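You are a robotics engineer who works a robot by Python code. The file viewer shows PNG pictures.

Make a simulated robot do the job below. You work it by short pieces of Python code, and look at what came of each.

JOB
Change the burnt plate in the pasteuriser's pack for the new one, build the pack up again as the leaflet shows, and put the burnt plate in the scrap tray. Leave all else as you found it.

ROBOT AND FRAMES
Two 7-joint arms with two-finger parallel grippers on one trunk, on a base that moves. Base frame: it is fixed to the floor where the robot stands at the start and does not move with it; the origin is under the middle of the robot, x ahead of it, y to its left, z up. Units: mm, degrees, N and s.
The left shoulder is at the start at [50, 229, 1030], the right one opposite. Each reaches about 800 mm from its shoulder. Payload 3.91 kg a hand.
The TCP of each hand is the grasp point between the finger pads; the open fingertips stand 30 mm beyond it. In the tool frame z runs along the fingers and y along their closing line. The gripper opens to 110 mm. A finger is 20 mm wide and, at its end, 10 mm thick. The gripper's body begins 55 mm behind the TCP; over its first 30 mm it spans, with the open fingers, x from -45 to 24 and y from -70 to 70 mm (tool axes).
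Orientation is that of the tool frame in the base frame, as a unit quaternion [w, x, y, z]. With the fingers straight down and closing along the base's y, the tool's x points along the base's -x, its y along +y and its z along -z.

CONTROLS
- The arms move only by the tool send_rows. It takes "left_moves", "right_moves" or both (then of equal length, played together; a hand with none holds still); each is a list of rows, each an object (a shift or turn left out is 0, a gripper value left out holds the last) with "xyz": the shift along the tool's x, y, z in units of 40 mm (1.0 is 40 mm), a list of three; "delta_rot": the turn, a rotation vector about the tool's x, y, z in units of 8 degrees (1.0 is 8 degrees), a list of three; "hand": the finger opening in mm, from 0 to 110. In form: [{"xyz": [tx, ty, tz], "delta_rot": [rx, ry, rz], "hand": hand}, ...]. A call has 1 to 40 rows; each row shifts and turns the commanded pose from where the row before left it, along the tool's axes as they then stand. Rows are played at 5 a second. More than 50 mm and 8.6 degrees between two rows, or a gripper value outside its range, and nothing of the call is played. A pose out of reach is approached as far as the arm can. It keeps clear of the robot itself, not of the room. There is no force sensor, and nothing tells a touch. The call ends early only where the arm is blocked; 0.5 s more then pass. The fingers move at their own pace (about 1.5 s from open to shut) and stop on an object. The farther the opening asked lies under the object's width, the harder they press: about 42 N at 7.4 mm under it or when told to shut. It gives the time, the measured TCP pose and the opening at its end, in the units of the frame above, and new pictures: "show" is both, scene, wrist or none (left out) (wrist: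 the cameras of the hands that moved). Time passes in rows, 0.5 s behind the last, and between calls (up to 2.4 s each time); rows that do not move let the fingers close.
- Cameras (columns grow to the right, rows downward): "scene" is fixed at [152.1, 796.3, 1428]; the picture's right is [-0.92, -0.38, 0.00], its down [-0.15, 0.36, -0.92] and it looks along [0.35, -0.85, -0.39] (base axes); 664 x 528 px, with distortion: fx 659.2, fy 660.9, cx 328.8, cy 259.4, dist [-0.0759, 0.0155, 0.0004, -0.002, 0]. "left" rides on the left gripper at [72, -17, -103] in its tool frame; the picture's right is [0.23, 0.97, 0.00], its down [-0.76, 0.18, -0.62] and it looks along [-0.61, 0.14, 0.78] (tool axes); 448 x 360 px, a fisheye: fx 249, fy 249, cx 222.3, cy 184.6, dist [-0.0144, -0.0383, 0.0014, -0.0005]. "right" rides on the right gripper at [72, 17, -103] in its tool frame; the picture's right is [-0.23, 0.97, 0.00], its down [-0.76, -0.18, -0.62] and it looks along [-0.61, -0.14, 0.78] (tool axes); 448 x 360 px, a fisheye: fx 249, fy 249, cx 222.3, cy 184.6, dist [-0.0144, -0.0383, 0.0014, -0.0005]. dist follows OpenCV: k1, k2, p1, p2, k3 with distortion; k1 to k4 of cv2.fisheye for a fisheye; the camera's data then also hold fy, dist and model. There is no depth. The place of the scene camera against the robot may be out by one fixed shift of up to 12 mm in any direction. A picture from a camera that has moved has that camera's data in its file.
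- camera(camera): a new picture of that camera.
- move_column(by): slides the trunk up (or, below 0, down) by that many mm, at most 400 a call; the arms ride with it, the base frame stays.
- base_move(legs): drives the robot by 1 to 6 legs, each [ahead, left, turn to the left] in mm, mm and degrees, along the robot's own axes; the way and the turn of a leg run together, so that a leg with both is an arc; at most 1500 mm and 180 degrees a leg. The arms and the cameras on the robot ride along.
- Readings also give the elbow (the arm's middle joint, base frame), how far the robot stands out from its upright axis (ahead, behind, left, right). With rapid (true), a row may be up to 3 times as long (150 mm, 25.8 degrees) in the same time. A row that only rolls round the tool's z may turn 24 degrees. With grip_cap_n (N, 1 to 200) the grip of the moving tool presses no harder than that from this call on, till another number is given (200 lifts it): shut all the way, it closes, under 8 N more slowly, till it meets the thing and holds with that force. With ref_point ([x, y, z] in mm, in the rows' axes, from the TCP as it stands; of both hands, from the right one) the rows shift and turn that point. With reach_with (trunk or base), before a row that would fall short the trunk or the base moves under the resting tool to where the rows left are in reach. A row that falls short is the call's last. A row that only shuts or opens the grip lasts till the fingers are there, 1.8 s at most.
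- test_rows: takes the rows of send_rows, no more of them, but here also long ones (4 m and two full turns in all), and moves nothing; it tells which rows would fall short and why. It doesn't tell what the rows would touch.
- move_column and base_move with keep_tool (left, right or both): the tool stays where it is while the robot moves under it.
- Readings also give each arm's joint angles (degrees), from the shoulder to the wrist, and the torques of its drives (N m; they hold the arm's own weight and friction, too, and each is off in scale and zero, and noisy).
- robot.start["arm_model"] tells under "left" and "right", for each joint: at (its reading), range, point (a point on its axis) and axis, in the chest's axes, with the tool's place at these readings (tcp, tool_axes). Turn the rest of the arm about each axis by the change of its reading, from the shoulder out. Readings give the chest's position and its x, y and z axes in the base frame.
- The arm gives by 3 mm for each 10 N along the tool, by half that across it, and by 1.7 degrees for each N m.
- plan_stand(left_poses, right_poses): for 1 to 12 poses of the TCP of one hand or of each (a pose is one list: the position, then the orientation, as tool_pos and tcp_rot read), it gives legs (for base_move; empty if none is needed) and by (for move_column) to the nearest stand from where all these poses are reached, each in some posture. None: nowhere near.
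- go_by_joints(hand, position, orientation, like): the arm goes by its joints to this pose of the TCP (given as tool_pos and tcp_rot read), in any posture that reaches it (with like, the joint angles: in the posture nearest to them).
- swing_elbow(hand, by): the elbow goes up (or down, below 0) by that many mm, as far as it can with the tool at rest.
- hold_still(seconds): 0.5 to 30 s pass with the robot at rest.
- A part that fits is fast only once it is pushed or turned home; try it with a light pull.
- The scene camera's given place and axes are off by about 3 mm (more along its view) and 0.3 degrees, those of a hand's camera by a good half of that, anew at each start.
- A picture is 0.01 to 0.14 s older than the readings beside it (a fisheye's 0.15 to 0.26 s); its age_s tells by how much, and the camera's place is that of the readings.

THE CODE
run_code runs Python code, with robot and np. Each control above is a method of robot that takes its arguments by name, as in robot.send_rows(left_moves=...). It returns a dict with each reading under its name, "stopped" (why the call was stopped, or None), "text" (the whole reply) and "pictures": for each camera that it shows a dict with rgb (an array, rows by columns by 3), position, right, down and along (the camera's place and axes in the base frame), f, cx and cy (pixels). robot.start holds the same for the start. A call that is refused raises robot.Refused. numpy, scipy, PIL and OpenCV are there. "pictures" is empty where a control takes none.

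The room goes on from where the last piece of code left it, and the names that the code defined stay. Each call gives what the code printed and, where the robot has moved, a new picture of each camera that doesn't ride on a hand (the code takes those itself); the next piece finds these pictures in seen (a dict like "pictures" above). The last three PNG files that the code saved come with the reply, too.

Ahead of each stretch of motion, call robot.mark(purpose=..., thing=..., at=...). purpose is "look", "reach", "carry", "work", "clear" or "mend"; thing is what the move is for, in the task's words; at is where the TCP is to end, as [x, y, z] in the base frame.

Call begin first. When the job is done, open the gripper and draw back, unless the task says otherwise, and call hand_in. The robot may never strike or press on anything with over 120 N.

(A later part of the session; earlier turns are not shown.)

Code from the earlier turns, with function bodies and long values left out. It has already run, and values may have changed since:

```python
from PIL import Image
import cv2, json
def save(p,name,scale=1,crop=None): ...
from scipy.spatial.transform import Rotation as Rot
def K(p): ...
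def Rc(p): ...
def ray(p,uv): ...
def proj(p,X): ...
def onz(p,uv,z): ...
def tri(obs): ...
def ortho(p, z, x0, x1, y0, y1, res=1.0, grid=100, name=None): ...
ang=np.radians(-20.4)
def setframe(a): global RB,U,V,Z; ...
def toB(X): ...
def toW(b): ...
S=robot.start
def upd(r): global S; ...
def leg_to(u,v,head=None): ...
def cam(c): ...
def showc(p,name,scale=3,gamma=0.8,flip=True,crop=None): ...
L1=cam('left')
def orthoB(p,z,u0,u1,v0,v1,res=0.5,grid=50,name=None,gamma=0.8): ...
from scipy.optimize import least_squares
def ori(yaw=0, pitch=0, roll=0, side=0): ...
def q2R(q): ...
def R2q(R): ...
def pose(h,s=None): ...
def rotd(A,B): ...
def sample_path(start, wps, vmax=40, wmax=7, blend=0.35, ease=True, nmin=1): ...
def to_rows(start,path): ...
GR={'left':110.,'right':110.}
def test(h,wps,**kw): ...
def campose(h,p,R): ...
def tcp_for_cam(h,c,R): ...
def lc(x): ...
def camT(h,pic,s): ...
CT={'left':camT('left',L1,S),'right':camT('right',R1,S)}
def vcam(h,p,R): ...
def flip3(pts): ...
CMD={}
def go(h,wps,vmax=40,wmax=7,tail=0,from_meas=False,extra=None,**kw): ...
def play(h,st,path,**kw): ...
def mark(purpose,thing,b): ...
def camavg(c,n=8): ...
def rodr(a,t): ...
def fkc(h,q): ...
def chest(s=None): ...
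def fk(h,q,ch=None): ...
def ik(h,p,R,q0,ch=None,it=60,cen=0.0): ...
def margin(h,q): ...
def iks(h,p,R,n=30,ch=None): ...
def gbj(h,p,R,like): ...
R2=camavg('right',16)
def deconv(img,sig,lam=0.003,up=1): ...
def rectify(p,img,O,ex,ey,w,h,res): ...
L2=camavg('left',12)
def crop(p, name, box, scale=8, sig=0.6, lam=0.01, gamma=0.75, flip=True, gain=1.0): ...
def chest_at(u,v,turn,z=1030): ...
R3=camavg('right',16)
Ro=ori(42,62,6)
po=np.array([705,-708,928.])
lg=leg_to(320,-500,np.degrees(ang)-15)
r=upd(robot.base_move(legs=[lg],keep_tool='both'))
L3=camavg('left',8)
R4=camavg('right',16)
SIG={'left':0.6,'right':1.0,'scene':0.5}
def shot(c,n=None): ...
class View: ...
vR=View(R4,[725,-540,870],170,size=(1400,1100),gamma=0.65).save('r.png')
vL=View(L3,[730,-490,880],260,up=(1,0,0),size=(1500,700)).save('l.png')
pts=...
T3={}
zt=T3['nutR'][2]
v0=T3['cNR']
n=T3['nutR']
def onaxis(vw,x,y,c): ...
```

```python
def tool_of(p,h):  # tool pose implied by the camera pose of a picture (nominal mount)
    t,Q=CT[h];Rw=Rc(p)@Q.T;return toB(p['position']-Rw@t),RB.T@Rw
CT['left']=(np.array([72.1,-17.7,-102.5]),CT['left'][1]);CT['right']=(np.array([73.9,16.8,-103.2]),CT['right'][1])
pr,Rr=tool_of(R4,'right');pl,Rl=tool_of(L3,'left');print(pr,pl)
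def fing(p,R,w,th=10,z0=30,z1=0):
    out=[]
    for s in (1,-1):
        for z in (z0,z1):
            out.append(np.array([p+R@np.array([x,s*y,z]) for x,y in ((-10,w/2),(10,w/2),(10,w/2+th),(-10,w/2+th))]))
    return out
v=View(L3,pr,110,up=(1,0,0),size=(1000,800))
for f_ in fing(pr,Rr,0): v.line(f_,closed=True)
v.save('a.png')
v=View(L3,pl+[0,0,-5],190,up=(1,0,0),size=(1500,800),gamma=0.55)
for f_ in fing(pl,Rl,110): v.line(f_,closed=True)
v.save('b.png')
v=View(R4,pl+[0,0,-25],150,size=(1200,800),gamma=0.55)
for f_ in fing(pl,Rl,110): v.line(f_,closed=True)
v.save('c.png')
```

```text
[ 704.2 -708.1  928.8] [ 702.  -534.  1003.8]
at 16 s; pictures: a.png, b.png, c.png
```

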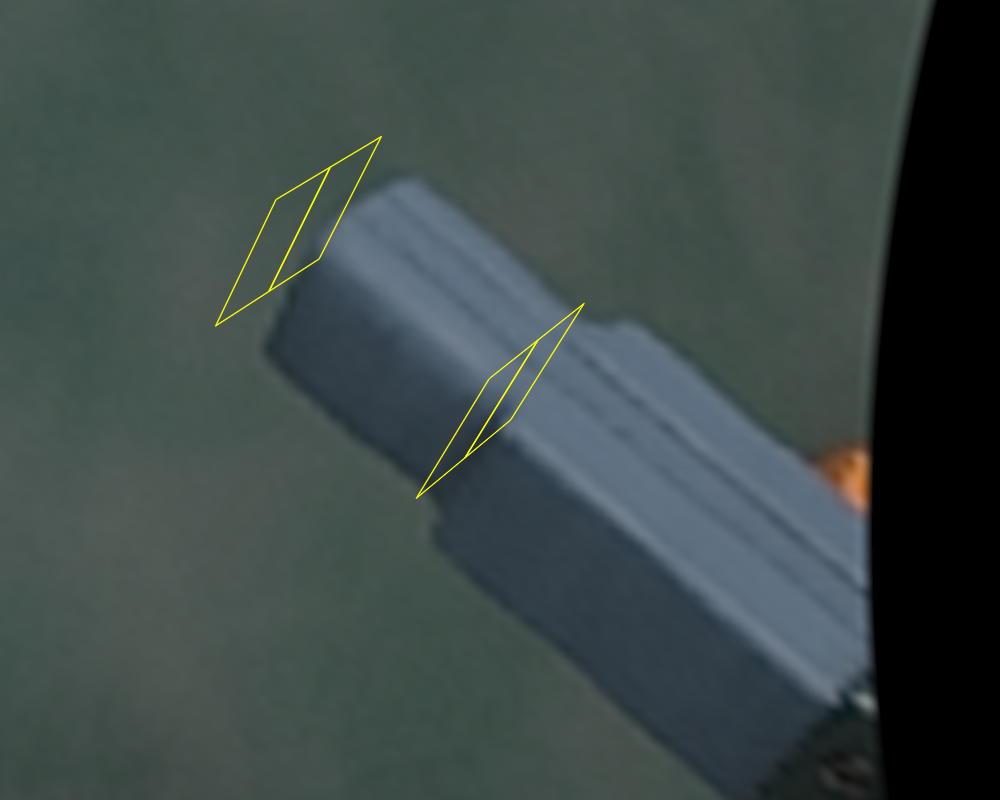

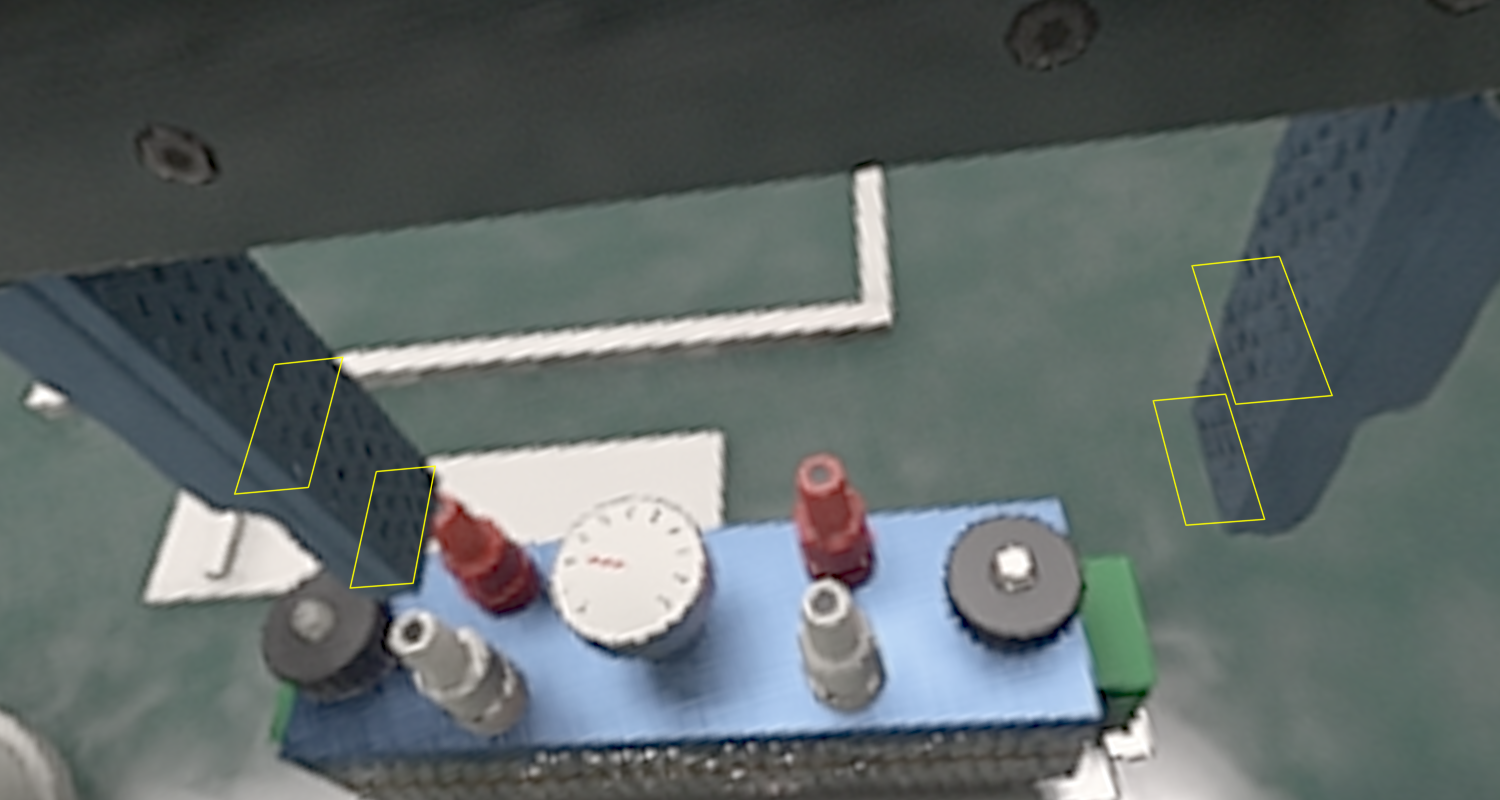

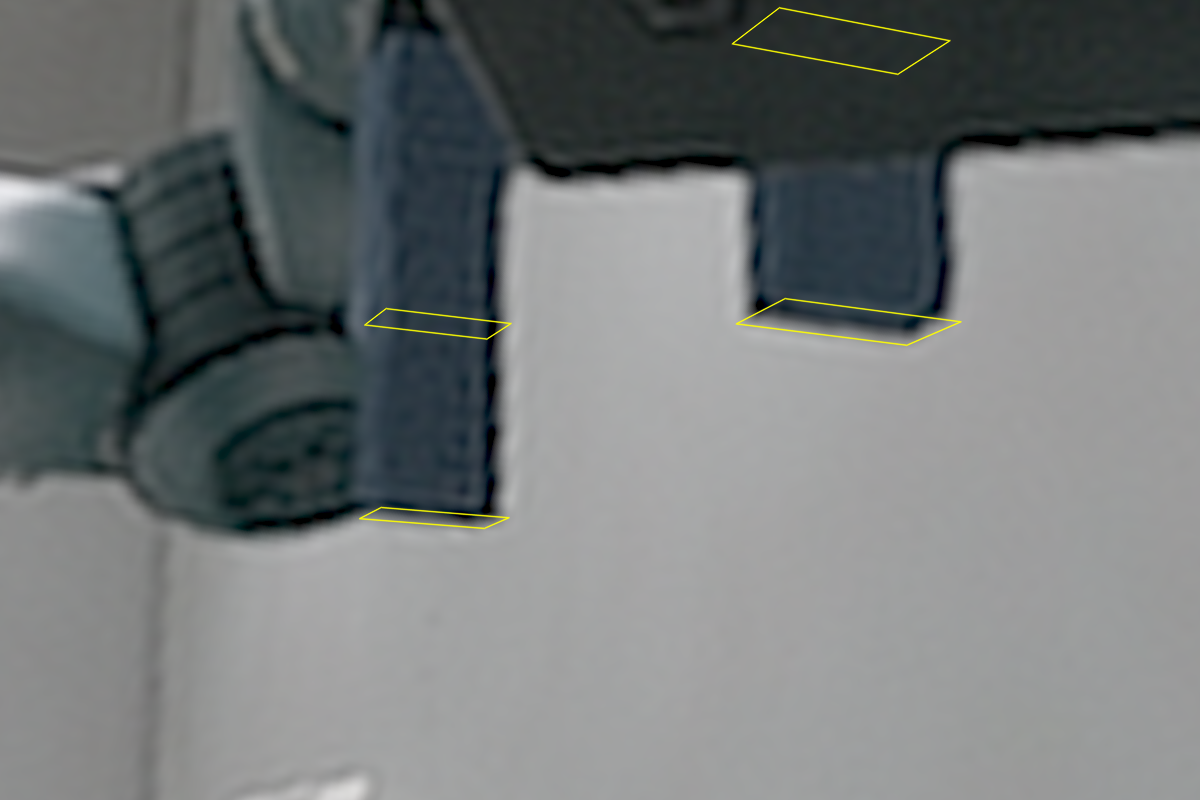

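```python
def tile(vs,name,cols=2):
    ims=[v.out if hasattr(v,'out') else v for v in vs]
    rows=[np.hstack(ims[i:i+cols]) for i in range(0,len(ims),cols)]
    Image.fromarray(np.vstack(rows)).save(name)
va=View(L2,tool_of(L2,'left')[0]+[0,58,-25],50,up=(1,0,0),size=(700,700),gamma=0.45)
vb=View(L2,tool_of(L2,'left')[0]+[0,-62,-25],50,up=(1,0,0),size=(700,700),gamma=0.45) if False else None
```

```text
Traceback (most recent call last):
  File "code24", line 6, in <module>
    va=View(L2,tool_of(L2,'left')[0]+[0,58,-25],50,up=(1,0,0),size=(700,700),gamma=0.45)
  File "code21", line 16, in __init__
    im=cv2.remap(p['dec'],uv[...,0],uv[...,1],cv2.INTER_CUBIC)
                 ~^^^^^^^
KeyError: 'dec'
at 16 s; pictures: none, as the robot has not moved
```

```python
for p,c in ((L2,'left'),(R2,'right'),(R3,'right')):
    p['cam']=c;p['dec']=deconv(p['f32'],SIG[c],0.004 if c=='right' else 0.015)
def fview(p,h,y,w=44):
    t,R=tool_of(p,h);return View(p,t+R@np.array([0,y,24]),w,up=-R[:,0],size=(700,700),gamma=0.5)
va,vb=fview(L2,'left',57),fview(L2,'left',-61)
tile([va,vb],'a.png')
vc,vd,ve,vf=fview(R2,'right',59),fview(R2,'right',-59),fview(R3,'right',39),fview(R3,'right',-39)
tile([vc,vd,ve,vf],'b.png')
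```

```text
at 16 s; pictures: a.png, b.png
```

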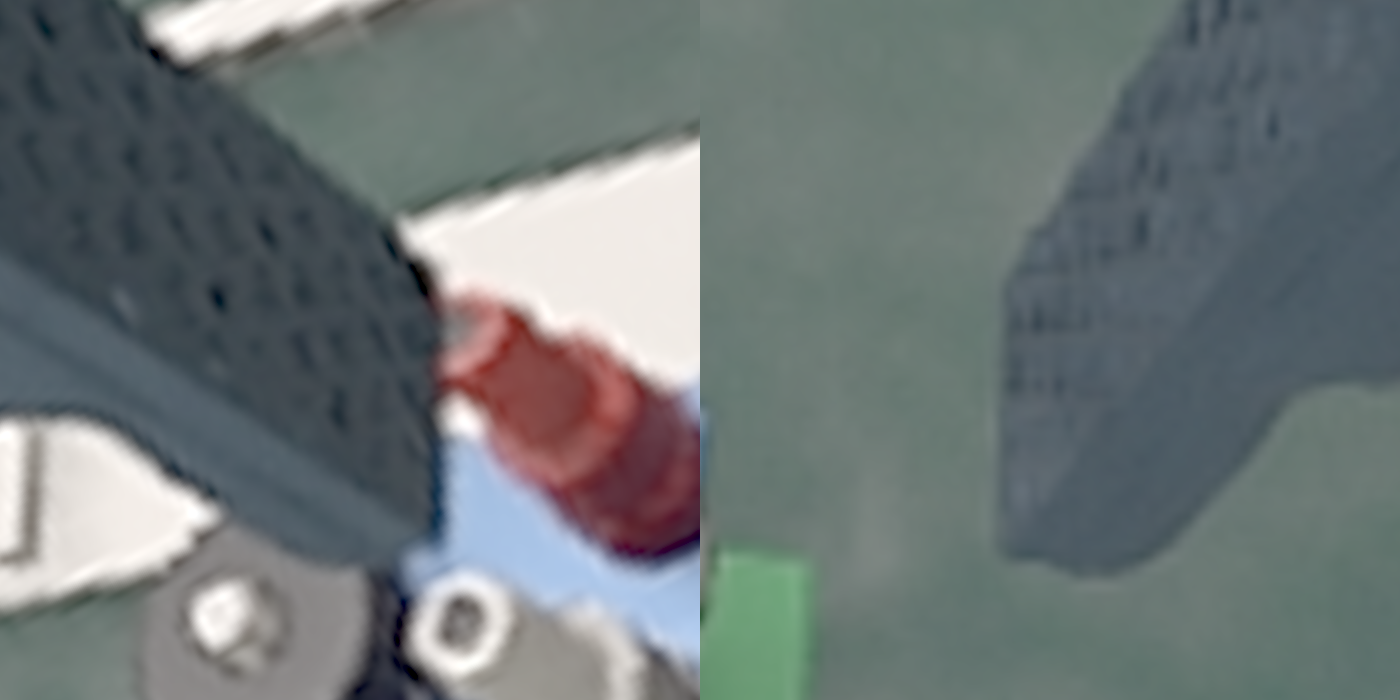

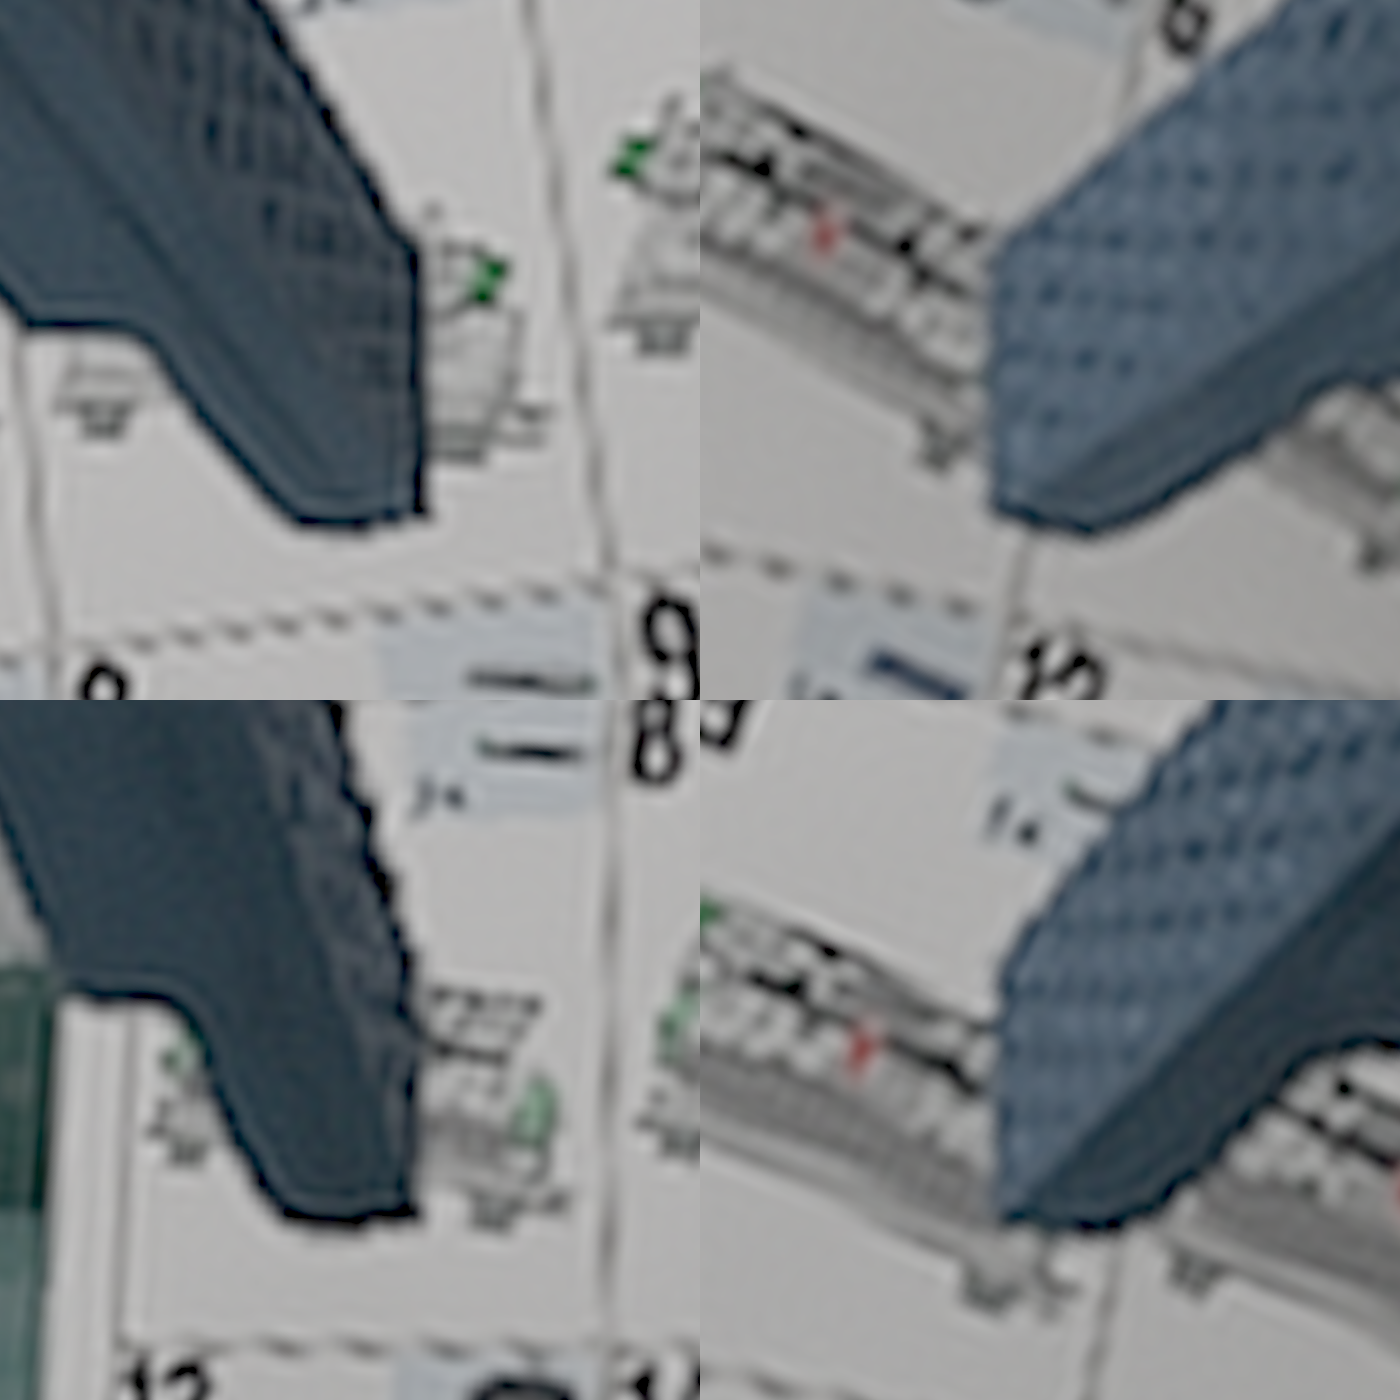

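```python
obsF={'left':[(va.uv(440,290),-1,55.1),(va.uv(441,540),1,55.1),(vb.uv(303,272),-1,-55.1),(vb.uv(298,550),1,-55.1)],
'right':[(vc.uv(420,250),-1,55),(vc.uv(430,517),1,55),(vd.uv(293,255),-1,-55),(vd.uv(294,515),1,-55),(ve.uv(414,255),-1,35),(ve.uv(420,520),1,35),(vf.uv(302,275),-1,-35),(vf.uv(300,525),1,-35)]}
def toolcam(h,t,Q):
    c=dict(L1);c.update(position=np.array(t,float),right=Q[:,0],down=Q[:,1],along=Q[:,2]);return c
for h in ('left','right'):
    def f(x):
        Q=Rot.from_rotvec(np.radians(x[4:7])).as_matrix()@CT[h][1]
        c=toolcam(h,x[:3],Q)
        return np.r_[np.concatenate([proj(c,[s*x[3],y,30])-uv for uv,s,y in obsF[h]])/0.3,x[4:7]/0.2]
    r=least_squares(f,np.r_[CT[h][0],10,0,0,0]);np.set_printoptions(precision=2);print(h,CT[h][0],r.x,r.fun*0.3)
    print(Rot.from_matrix(CT[h][1]).as_rotvec(degrees=True))
print(CT['left'][1],CT['right'][1])
np.set_printoptions(precision=1)
```

```text
left [  72.1  -17.7 -102.5] [ 68.07 -14.89 -98.41   9.15  -0.33   0.     0.32] [-0.2   1.09  0.15 -0.7   0.25 -1.01 -0.18  0.65 -0.5   0.    0.48]
[-32.42 -25.81  73.85]
right [  73.9   16.8 -103.2] [ 70.91  17.73 -97.5    9.1    0.25   0.01  -0.17] [ 0.07 -0.42  0.77  0.3  -0.63  0.02 -0.47 -0.61 -0.85 -0.63 -0.52  0.17
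  0.95  1.15  0.65  0.02  0.38  0.01 -0.25]
[-27.29 -34.57  98.64]
[[ 0.23 -0.76 -0.61]
 [ 0.97  0.18  0.14]
 [ 0.   -0.62  0.78]] [[-0.23 -0.76 -0.61]
 [ 0.97 -0.18 -0.14]
 [ 0.   -0.62  0.78]]
at 16 s; pictures: none, as the robot has not moved
```

```python
def meanR(Rs): return Rot.from_matrix(Rs).mean().as_matrix()
def est(h,pic=None):
    a=pose(h);b=tool_of(pic or cam(h),h)
    return (a[0]+b[0])/2,meanR([a[1],b[1]])
print(pose('left')[0],tool_of(L3,'left')[0],fk('left',S['left_joint angles'])[0],rotd(ori(),pose('left')[1]),rotd(ori(),tool_of(L3,'left')[1]))
CMD['left']=est('left',L3)
LOG=[]
def snap(tag,right=True):
    d=dict(tag=tag,L=shot('left'),S=S,cmd=CMD.get('left'),w=S['left_grip_width'])
    if right: d['R']=shot('right')
    LOG.append(d);return d
LOG.append(dict(tag='start',L=L3,R=R4,S=S,cmd=CMD['left'],w=110.2))
def yawpath(p0,p1,y0,y1,w0,w1,n=None,step=21,vmax=40):
    # vertical tool; roll + shift. pure rolls may be 24 deg per row, else 8.6
    p0=np.array(p0,float);p1=np.array(p1,float)
    n=n or int(np.ceil(max(abs(y1-y0)/step,np.linalg.norm(p1-p0)/vmax)+1.2))
    w=np.ones(n)
    if n>=3:w[0]=0.5;w[-1]=0.3
    ts=np.cumsum(w)/w.sum()
    return [(p0+(p1-p0)*t,ori(y0+(y1-y0)*t),w0+(w1-w0)*t) for t in ts]
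def run(path,h='left',**kw):
    st=(CMD[h] if h in CMD else pose(h))+(GR[h],)
    r=play(h,st,path,**kw)
    if not r['stopped']: CMD[h]=(path[-1][0].copy(),path[-1][1])
    return r
def trun(path,h='left',**kw):
    st=(CMD[h] if h in CMD else pose(h))+(GR[h],)
    return robot.test_rows(**{h+'_moves':to_rows(st,path)[:40]},**kw)['text']
NR=np.array([721.7,-573.7]);NL=np.array([720.5,-412.5])
path=yawpath(CMD['left'][0],[*NR,968],0,-90,110,60,step=8)
print(len(path),trun(path))
mark('reach','right nut',[*NR,915])
run(path);print(S['left_joint angles'],toB(S['left_elbow']),S['chest position'])
d1=snap('hoverR-90')
showc(d1['L'],'l.png');showc(d1['R'],'r.png',gamma=0.6)
```

```text
[ 702.9 -533.  1004.5] [ 702.  -534.  1003.8] [ 702.6 -534.4 1003.2] [-0.2  0.  -0. ] [-0.3 -0.1 -0.2]
13 every row is in reach
left rows 13 t 19.1 at [ 722.5 -574.1  966.8] err [ 0.8 -0.4 -1.2] rot err [0.3 0.1 0.4] grip 60.1
[101.5, 20.8, -79.9, 98.1, 103.2, -102.2, 4.6] [ 730.4 -281.2 1088.2] [121.8, -581.2, 1026.6]
at 19 s; pictures: scene, l.png, r.png
```

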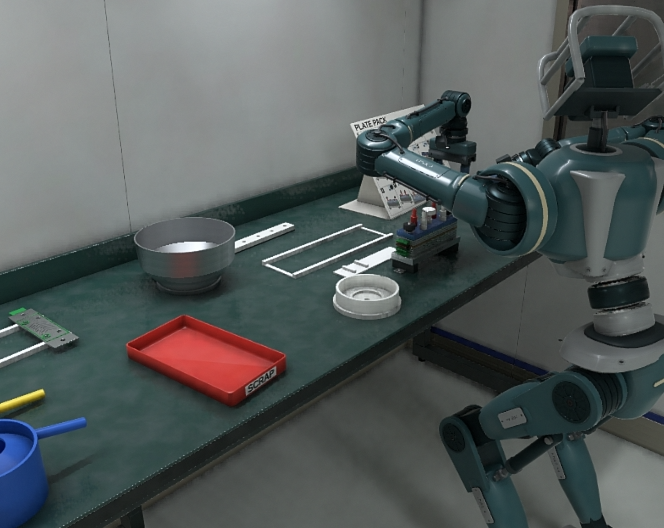

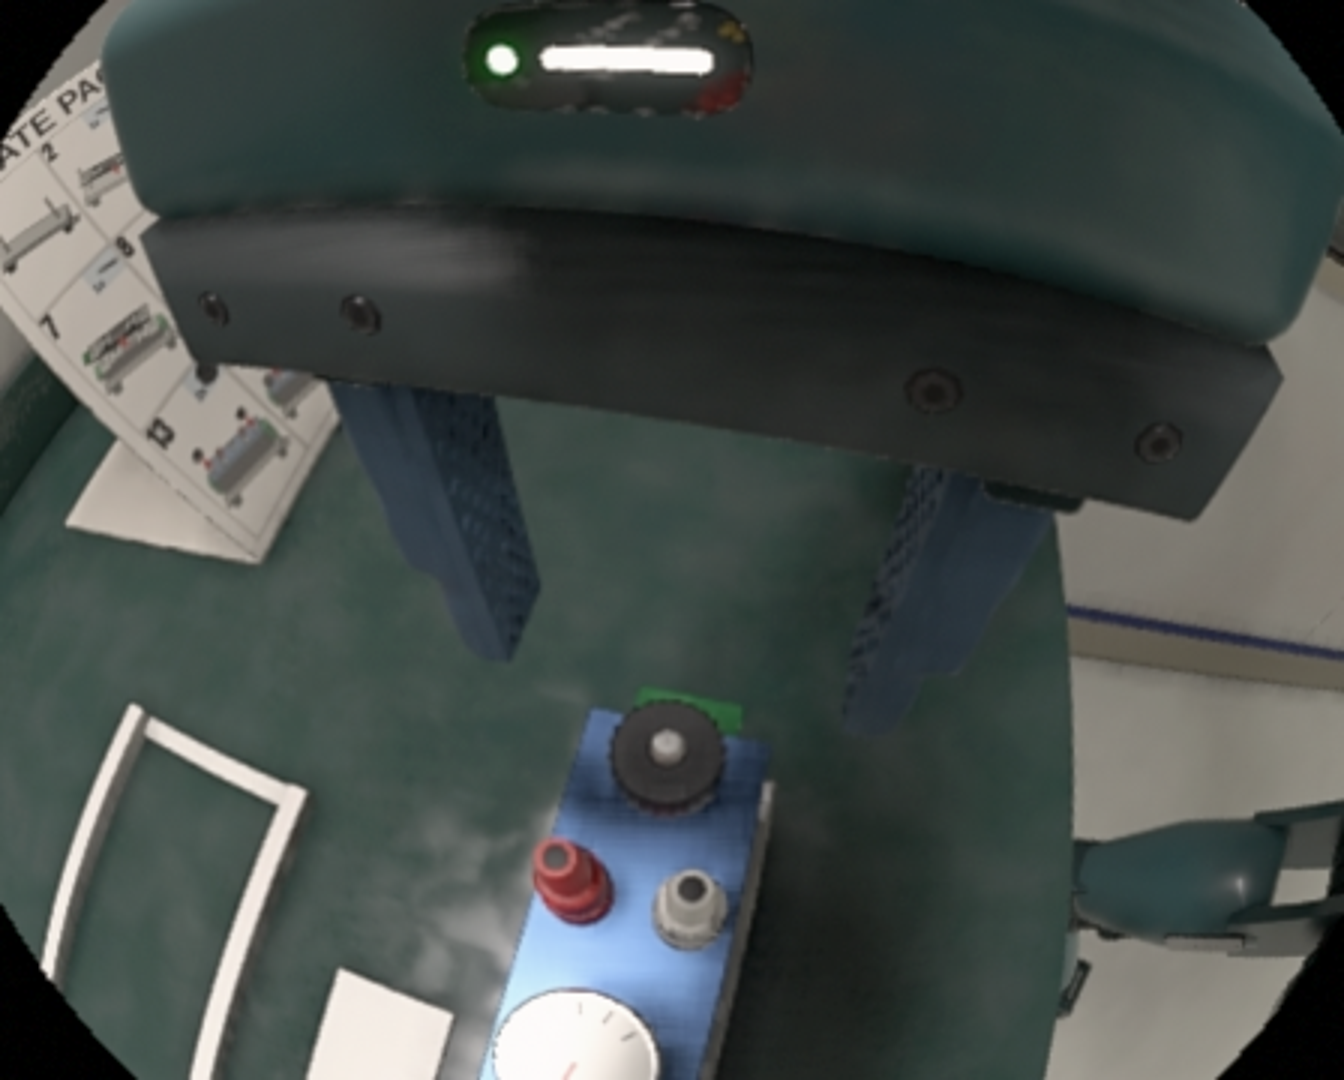

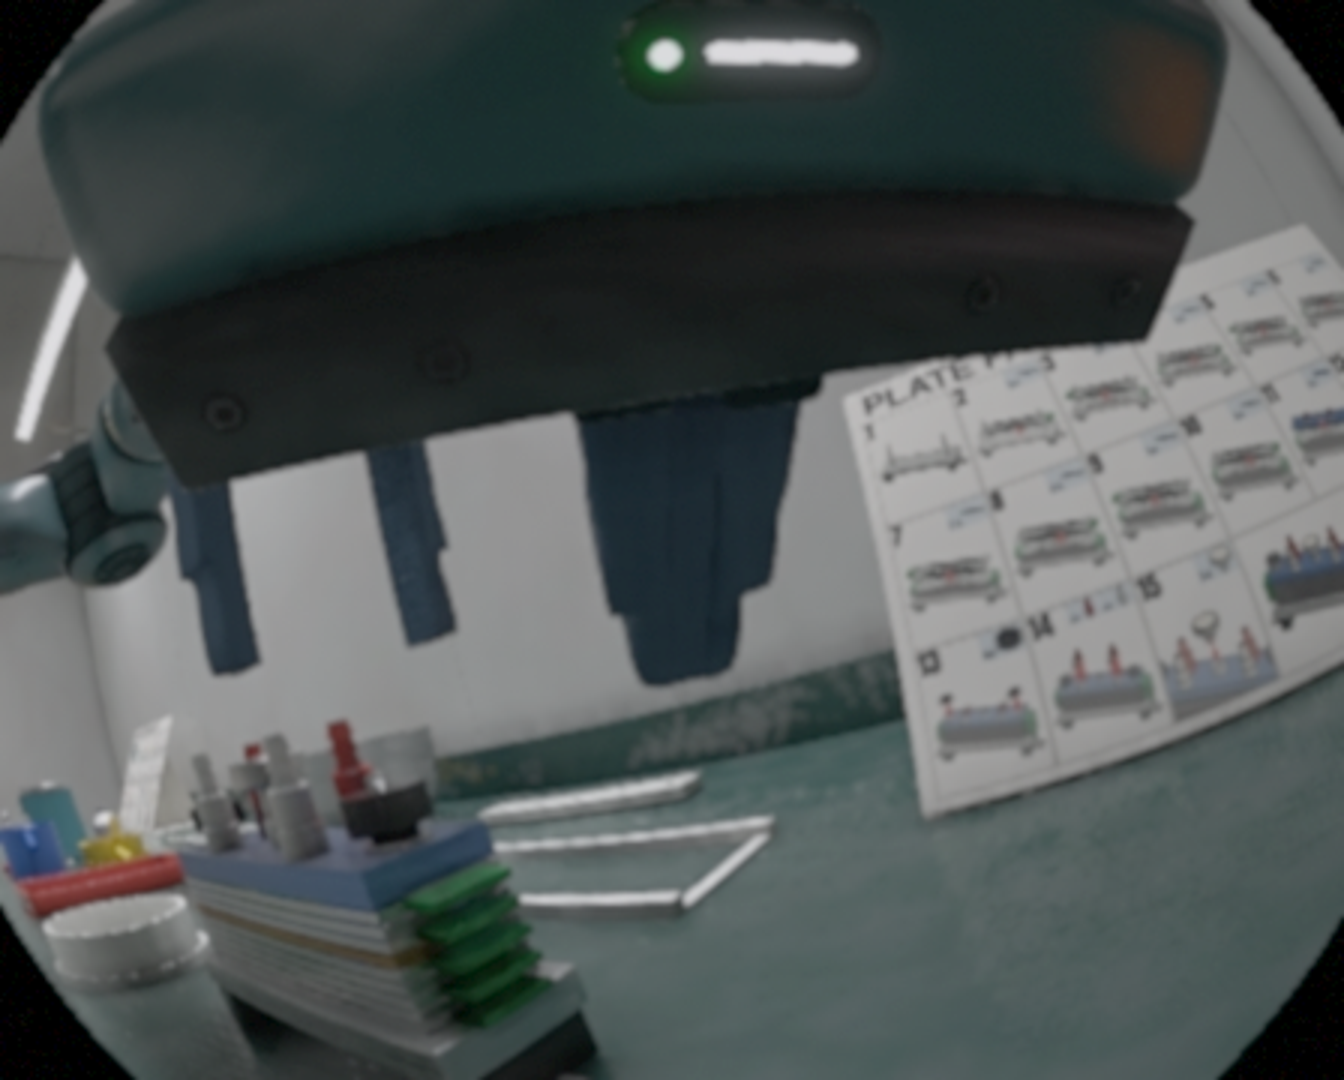

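```python
path=yawpath(CMD['left'][0],CMD['left'][0],-90,-255,60,36)
print(len(path),trun(path))
run(path);print(S['left_joint angles'],toB(S['left_elbow']),S['chest position'])
d2=snap('hoverR-255')
w1=View(d1['L'],[722,-560,900],130,up=(0,-1,0),size=(750,900))
w2=View(d2['L'],[722,-540,900],130,up=(0,1,0),size=(750,900))
tile([w1,w2],'l.png')
w3=View(d1['R'],[722,-574,925],130,size=(750,700),gamma=0.6)
w4=View(d2['R'],[722,-574,925],130,size=(750,700),gamma=0.6)
tile([w3,w4],'r.png')
```

```text
10 every row is in reach
left rows 10 t 21.9 at [ 721.3 -573.4  967.1] err [-0.4  0.3 -0.9] rot err [-0.3  0.   0.2] grip 36.4
[99.1, 20.5, -77.2, 98.5, 101.3, -104.3, -159.5] [ 729.8 -284.2 1078. ] [121.2, -580.8, 1027.3]
at 22 s; pictures: scene, l.png, r.png
```

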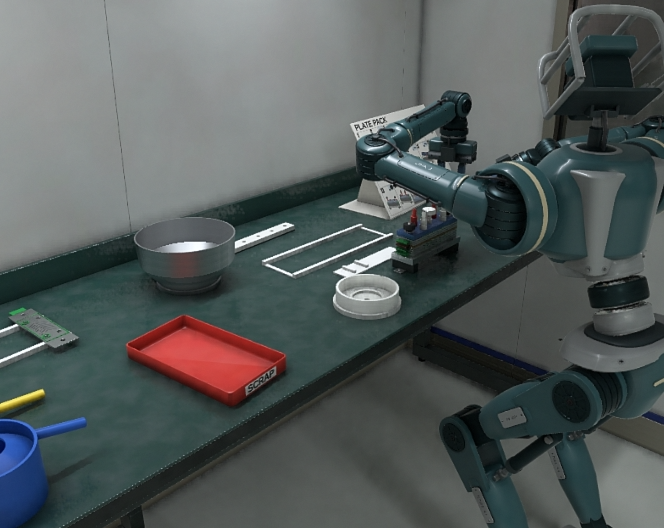

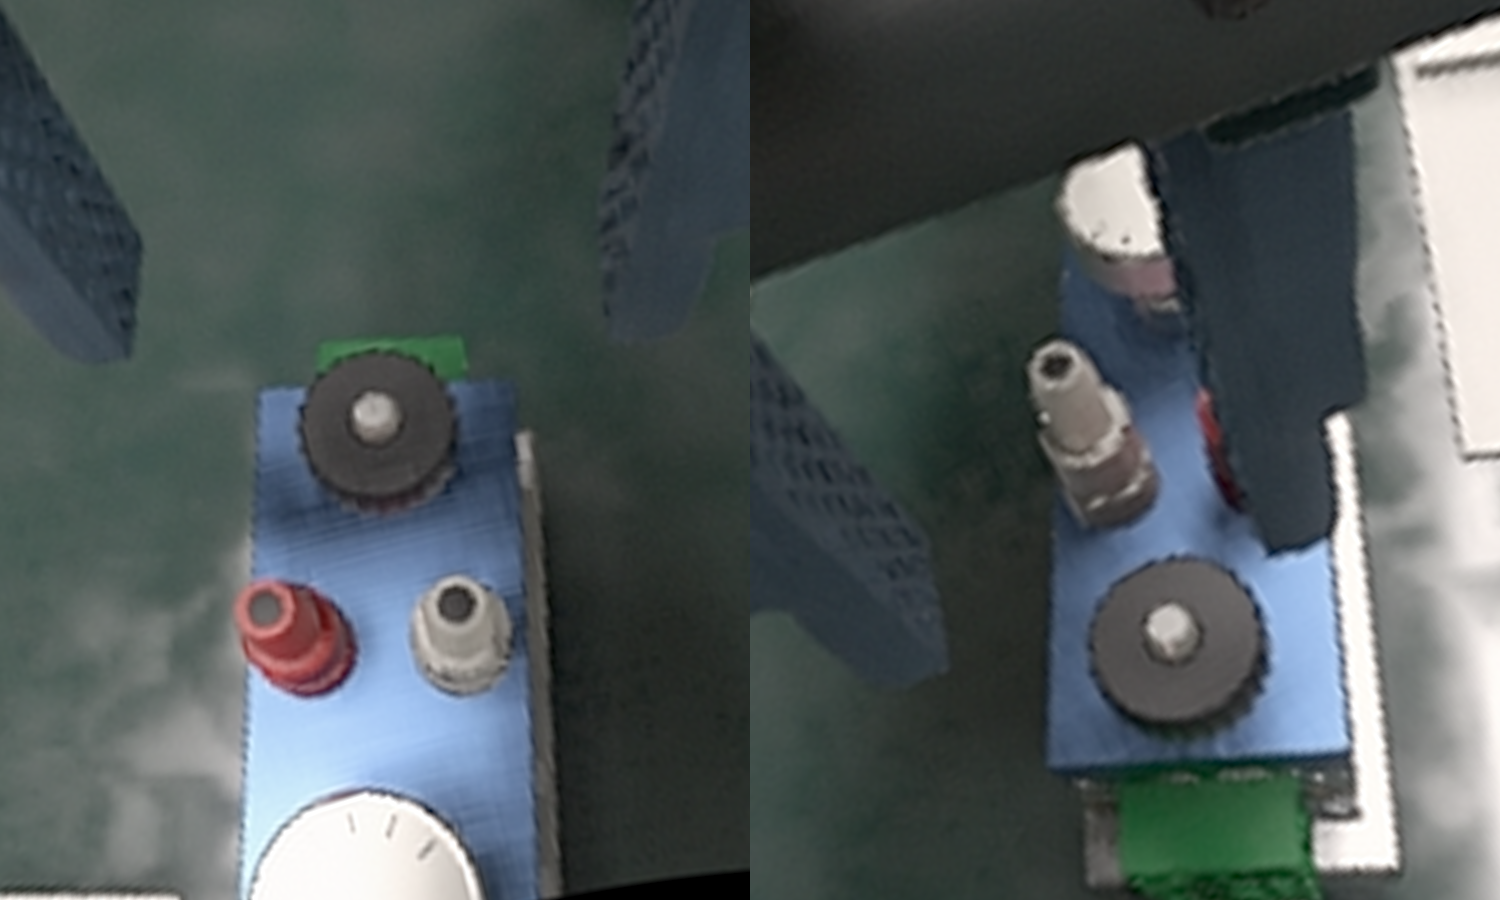

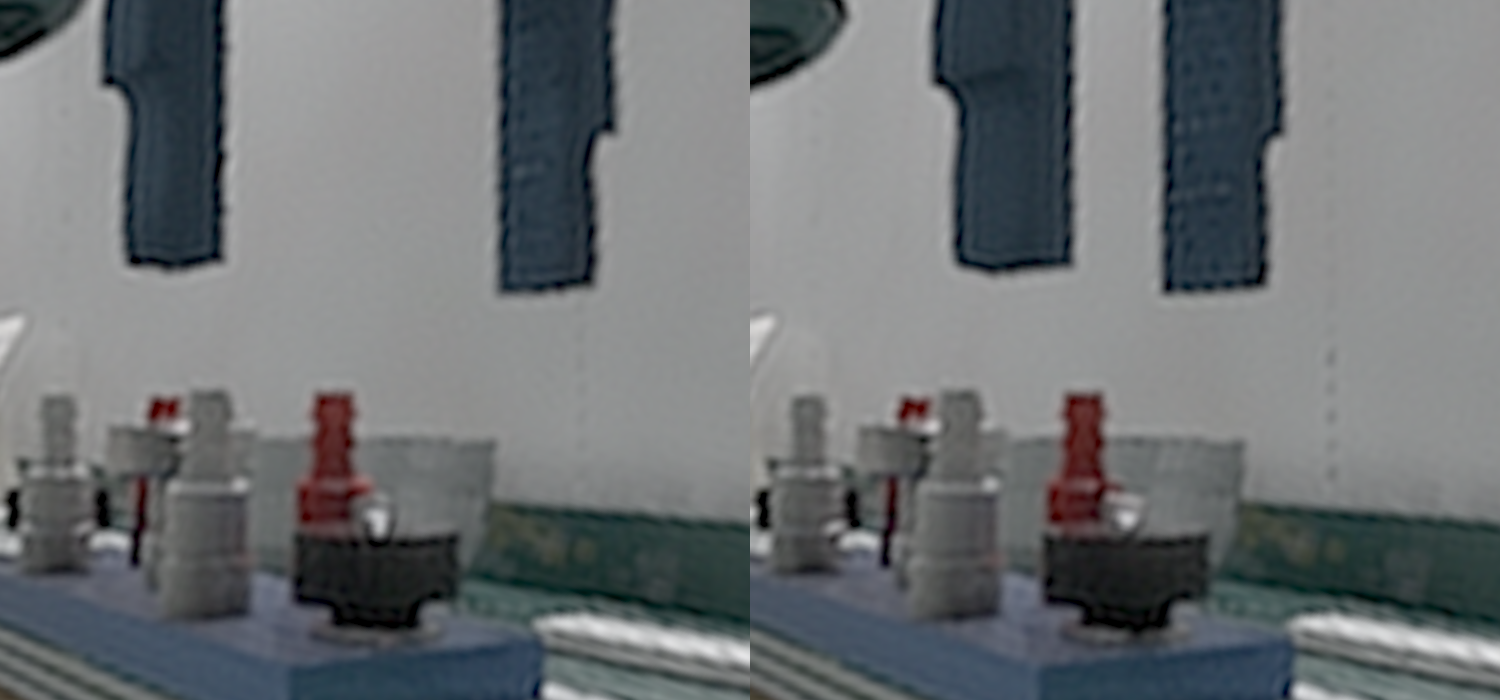

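```python
d0=LOG[0]
OB=[] # (shot index, cam, name or ('f',sx,sy), uv)
for k,(a,b) in pts.items():
    OB.append((0,'R',k,vR.uv(*a)));OB.append((0,'L',k,vL.uv(*b)))
OB+=[(0,'L','nutL',vL.uv(305,422)),(0,'L','rodL',vL.uv(290,408))]
for (uv,s,y) in obsF['left']: OB.append((0,'L',('f',s,np.sign(y)),uv))
for k,q in {'rodR':(375,411),'nutR':(378,424),'redR':(265,608),'whR':(457,603),'cFR':(258,388),'cNR':(516,380),('f',-1,1):(143,248),('f',1,1):(131,359),('f',1,-1):(608,342)}.items(): OB.append((1,'L',k,w1.uv(*q)))
for k,q in {'rodR':(418,627),'nutR':(425,640),'whR':(305,364),'cNR':(298,766),'cFR':(602,752),('f',1,1):(199,672),('f',1,-1):(518,555)}.items(): OB.append((2,'L',k,w2.uv(*q)))
OB+=[(1,'R',('f',-1,-1),w3.uv(224,262)),(1,'R',('f',1,1),w3.uv(497,293)),(2,'R',('f',1,1),w4.uv(325,264)),(2,'R',('f',-1,-1),w4.uv(412,293))]
Rpics=[d['R'] for d in LOG]
Rpos=np.mean([toB(p['position']) for p in Rpics],0);RRot=meanR([RB.T@Rc(p) for p in Rpics]);print([toB(p['position']) for p in Rpics])
def rv(x): return Rot.from_rotvec(np.radians(x)).as_matrix()
def Bcam(pos,Rm):  # camera with pose given in bench frame
    c={k:L1[k] for k in ('f','fy','cx','cy','dist','model')};M=RB@Rm;c.update(position=toW(pos),right=M[:,0],down=M[:,1],along=M[:,2]);return c
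def reading(d):
    a=pose('left',d['S']);b=tool_of(d['L'],'left');return (a[0]+b[0])/2,meanR([a[1],b[1]])
# pack parameters: u,v,yaw, ztop, halfW, halfL, rod, nozV, nozU, zn, zrod, znut, zg
def packpts(x):
    u,v,a,zt,hw,hl,rd,nv,nu,zn,zr,znut,zg=x
    M=rv([0,0,a]);D={'cNR':(-hw,-hl,zt),'cFR':(hw,-hl,zt),'cNL':(-hw,hl,zt),'cFL':(hw,hl,zt),'redR':(nu,-nv,zn),'whR':(-nu,-nv,zn),'redL':(nu,nv,zn),'whL':(-nu,nv,zn),'rodR':(0,-rd,zr),'rodL':(0,rd,zr),'nutR':(0,-rd,znut),'nutL':(0,rd,znut),'gauge':(0,0,zg)}
    return {k:M@np.array(q)+[u,v,0] for k,q in D.items()}
def unpack(x):
    return dict(pk=x[:13],t=x[13:16],Q=rv(x[16:19])@CT['left'][1],rp=Rpos+x[19:22],rR=rv(x[22:25])@RRot,a=x[25],zt=x[26],g=x[27],e=x[28:].reshape(-1,6))
def resid(x):
    m=unpack(x);D=packpts(m['pk']);out=[]
    tp=[(RD[i][0]+m['e'][i,:3],rv(m['e'][i,3:])@RD[i][1]) for i in range(len(RD))]
    cams=[Bcam(p+R@m['t'],R@m['Q']) for p,R in tp];cR=Bcam(m['rp'],m['rR'])
    for i,c,k,uv in OB:
        X=D[k] if isinstance(k,str) else tp[i][0]+tp[i][1]@np.array([k[1]*m['a'],k[2]*(LOG[i]['w']/2+m['g']),m['zt']])
        out+=list((proj(cams[i] if c=='L' else cR,toW(X))-uv)/0.35)
    out+=list((m['t']-CT['left'][0])/1.8)+list(x[16:19]/0.25)+list(x[19:22]/1.8)+list(x[22:25]/0.25)+[(x[26]-30)/3,x[27]/2]
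    out+=list((m['e']/[.5,.5,.5,.15,.15,.15]).ravel())
    return np.array(out)
RD=[reading(d) for d in LOG]
x0=np.r_[721.5,-493,0,875,25.5,96.5,80.5,42.5,14,918,900,893,911,CT['left'][0],np.zeros(9),9,30,0,np.zeros(6*len(RD))]
BA=least_squares(resid,x0);np.set_printoptions(precision=2)
M_=unpack(BA.x);sd=np.sqrt(np.diag(np.linalg.inv(BA.jac.T@BA.jac)))
print('pack',M_['pk'],'\n',sd[:13]);print('t',M_['t'],BA.x[16:19],'R',BA.x[19:25],'finger',BA.x[25:28],sd[13:28]);print(M_['e'])
for o,r_ in zip(OB,BA.fun[:2*len(OB)].reshape(-1,2)*0.35): print(o[:3],r_)
PK=packpts(M_['pk']);print(PK['nutR'],PK['nutL'],[ (RD[i][0]+M_['e'][i,:3]-LOG[i]['cmd'][0], rotd(LOG[i]['cmd'][1],rv(M_['e'][i,3:])@RD[i][1])) for i in range(3)])
```

```text
[array([ 594.8, -773.1,  914.6]), array([ 594.8, -773.1,  914.5]), array([ 594.8, -773.1,  914.5])]
pack [ 725.42 -486.78   -0.31  872.31   26.67   98.83   83.41   43.93   14.53
  917.69  897.4   890.45  909.82] 
 [0.38 0.48 0.15 1.33 0.16 0.43 0.38 0.27 0.12 1.28 1.3  1.31 1.34]
t [  72.75  -16.19 -105.69] [-0.53 -0.26  0.31] R [-2.6  -3.76 -2.96  0.48  0.14 -0.1 ] finger [ 9.76 30.76  4.02] [0.51 0.42 1.26 0.13 0.16 0.1  0.95 1.13 1.27 0.12 0.16 0.15 0.1  1.23
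 0.17]
[[ 0.23  0.49  0.53  0.08 -0.02 -0.03]
 [-0.22 -0.18 -0.06  0.01  0.01 -0.02]
 [ 0.19 -0.01 -0.24  0.05  0.09  0.12]]
(0, 'R', 'cNR') [0.7  0.32]
(0, 'L', 'cNR') [0.09 0.  ]
(0, 'R', 'cFR') [-1.27 -0.08]
(0, 'L', 'cFR') [-0.27 -0.45]
(0, 'R', 'cNL') [0.37 0.79]
(0, 'L', 'cNL') [ 0.23 -1.  ]
(0, 'R', 'redR') [0.24 0.58]
(0, 'L', 'redR') [0.16 0.09]
(0, 'R', 'whR') [0.41 0.12]
(0, 'L', 'whR') [ 0.28 -0.27]
(0, 'R', 'whL') [-0.25 -0.06]
(0, 'L', 'whL') [-0.19 -0.  ]
(0, 'R', 'rodR') [-0.46 -0.69]
(0, 'L', 'rodR') [-0.15 -0.17]
(0, 'R', 'nutR') [-0.31 -0.29]
(0, 'L', 'nutR') [0.01 0.59]
(0, 'R', 'gauge') [-0.07 -0.27]
(0, 'L', 'gauge') [0.16 0.4 ]
(0, 'L', 'nutL') [-0.53  0.37]
(0, 'L', 'rodL') [0.38 0.61]
(0, 'L', ('f', -1, np.float64(1.0))) [0.23 0.49]
(0, 'L', ('f', 1, np.float64(1.0))) [ 0.64 -1.26]
(0, 'L', ('f', -1, np.float64(-1.0))) [-0.6  -1.58]
(0, 'L', ('f', 1, np.float64(-1.0))) [-1.1   0.04]
(1, 'L', 'rodR') [0.24 0.26]
(1, 'L', 'nutR') [0.08 0.14]
(1, 'L', 'redR') [-0.21  0.12]
(1, 'L', 'whR') [ 0.08 -0.07]
(1, 'L', 'cFR') [-0.47 -0.58]
(1, 'L', 'cNR') [0.4  0.18]
(1, 'L', ('f', -1, 1)) [-0.54  0.73]
(1, 'L', ('f', 1, 1)) [-0.78 -0.53]
(1, 'L', ('f', 1, -1)) [1.04 1.  ]
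(2, 'L', 'rodR') [-0.08  0.6 ]
(2, 'L', 'nutR') [-0.02  0.19]
(2, 'L', 'whR') [ 0.23 -0.64]
(2, 'L', 'cNR') [-0.04 -0.29]
(2, 'L', 'cFR') [0.26 0.67]
(2, 'L', ('f', 1, 1)) [0.24 0.94]
(2, 'L', ('f', 1, -1)) [ 0.28 -0.51]
(1, 'R', ('f', -1, -1)) [-0.48  0.07]
(1, 'R', ('f', 1, 1)) [ 0.23 -0.12]
(2, 'R', ('f', 1, 1)) [ 0.59 -0.26]
(2, 'R', ('f', -1, -1)) [0.31 0.12]
[ 724.96 -570.18  890.45] [ 725.87 -403.38  890.45] [(array([0.23, 0.49, 0.53]), array([-0.08, -0.02,  0.03])), (array([ 0.96, -0.52, -1.08]), array([0.33, 0.04, 0.32])), (array([-0.08, -0.29, -1.14]), array([-0.33, -0.08, -0.03]))]
at 22 s; pictures: none, as the robot has not moved
```

```python
for h,lst in (('left',[(110.2,va.uv(441,540),vb.uv(298,550)),(60.1,w1.uv(131,359),w1.uv(608,342)),(36.4,w2.uv(199,672),w2.uv(518,555))]),('right',[(110,vc.uv(430,517),vd.uv(294,515)),(70,ve.uv(420,520),vf.uv(300,525))])):
    c=toolcam(h,*CT[h])
    for w,a,b in lst:
        A_,B_=onz(c,a,30),onz(c,b,30);print(h,w,A_,B_,A_[1]-B_[1])
t,R=tool_of(d2['L'],'left')
v1=View(d2['L'],t+R@np.array([0,0,10]),100,up=-R[:,0],size=(800,900),gamma=0.5)
t,R=tool_of(d2['R'],'right')
v2=View(d2['R'],t+R@np.array([0,0,10]),70,up=-R[:,0],size=(700,900),gamma=0.4)
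tile([v1,v2],'a.png')
v3=View(L3,pr,70,up=(1,0,0),size=(1000,800),gamma=1,gain=2).save('b.png')
```

```text
left 110.2 [11.38 53.97 30.  ] [ 11.39 -59.62  30.  ] 113.58886986860917
left 60.1 [11.91 30.53 30.  ] [ 12.01 -36.64  30.  ] 67.17057383135194
left 36.4 [12.59 18.19 30.  ] [ 11.25 -24.55  30.  ] 42.74090195686786
right 110 [ 9.38 55.71 30.  ] [  9.17 -58.47  30.  ] 114.17922347634288
right 70 [ 9.27 35.58 30.  ] [  9.71 -38.2   30.  ] 73.78012286901978
at 22 s; pictures: a.png, b.png
```

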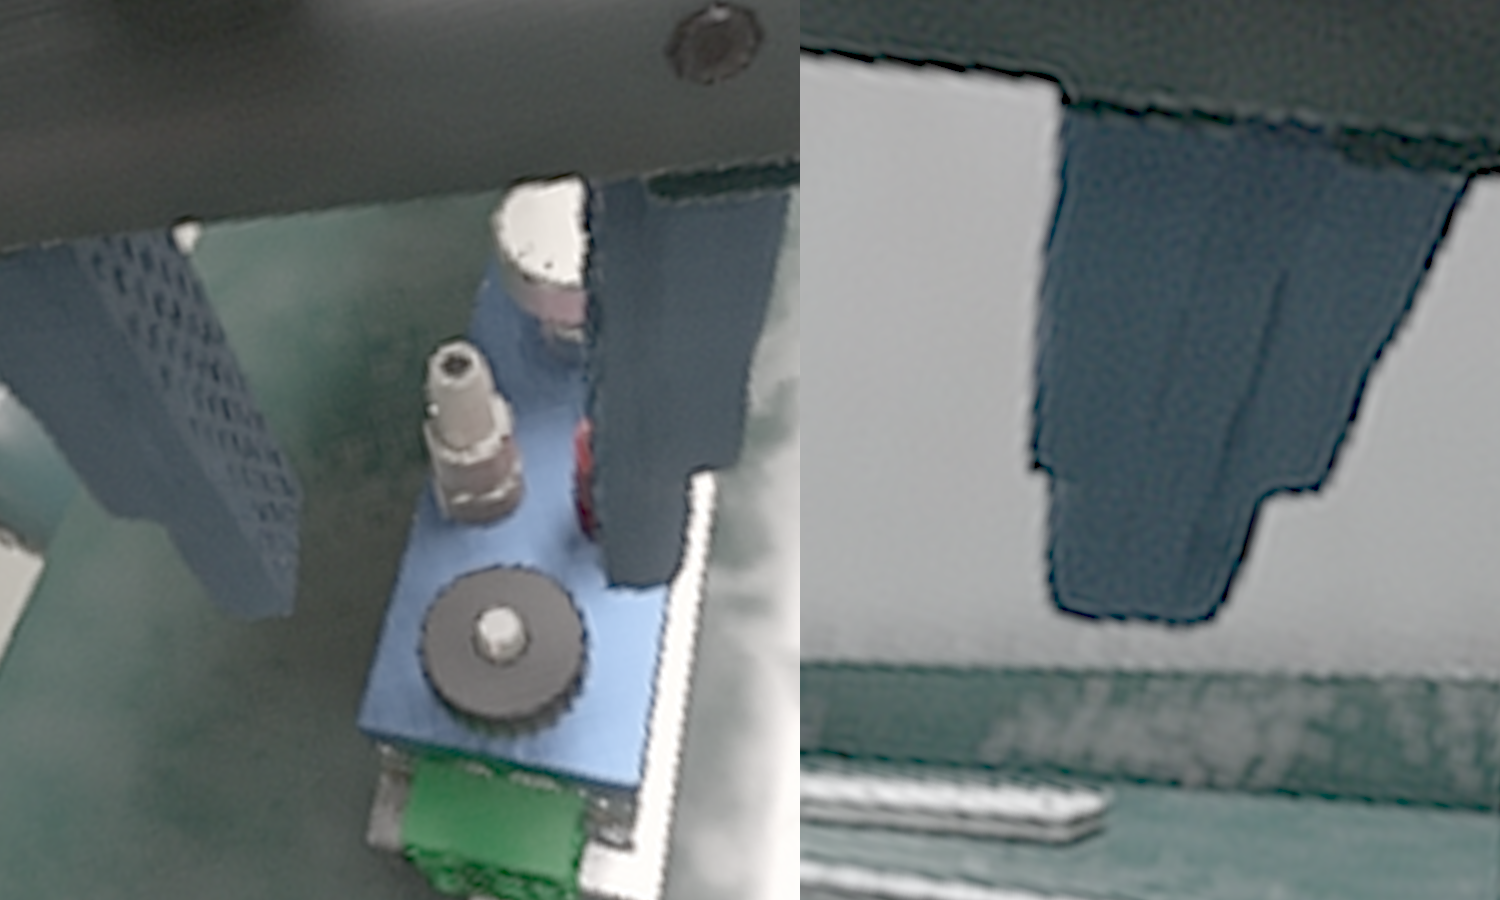

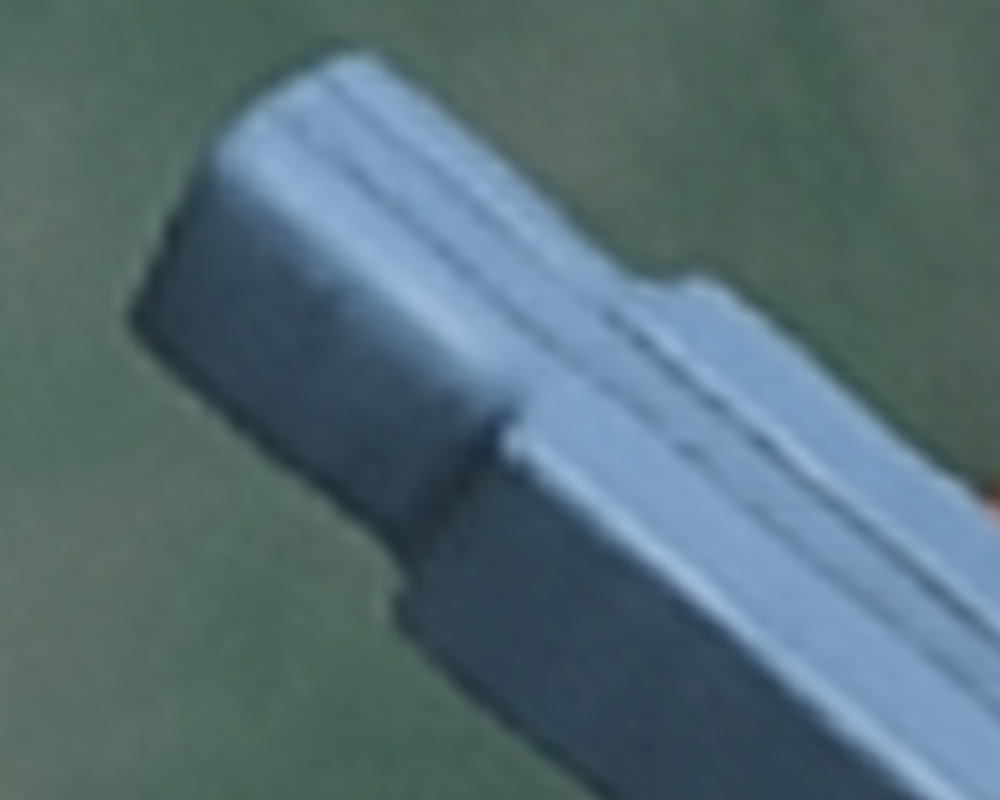

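```python
r=robot.camera(camera='left');print(r['text'])
Lx=shot('left');print(Lx['age_s'],d2['L']['age_s'],np.abs(Lx['f32']-d2['L']['f32']).max(),Lx['position'],d2['L']['position'])
t,R=tool_of(d2['L'],'left')
v1=View(d2['L'],t+R@np.array([0,0,10]),100,up=-R[:,0],size=(750,900),gamma=0.5)
v2=View(Lx,t+R@np.array([0,0,10]),100,up=-R[:,0],size=(750,900),gamma=0.5)
tile([v1,v2],'a.png')
```

```text
taken
0.226 0.226 3.600006 [ 487.2 -863.5 1069.5] [ 487.2 -863.5 1069.5]
at 22 s; pictures: a.png
```

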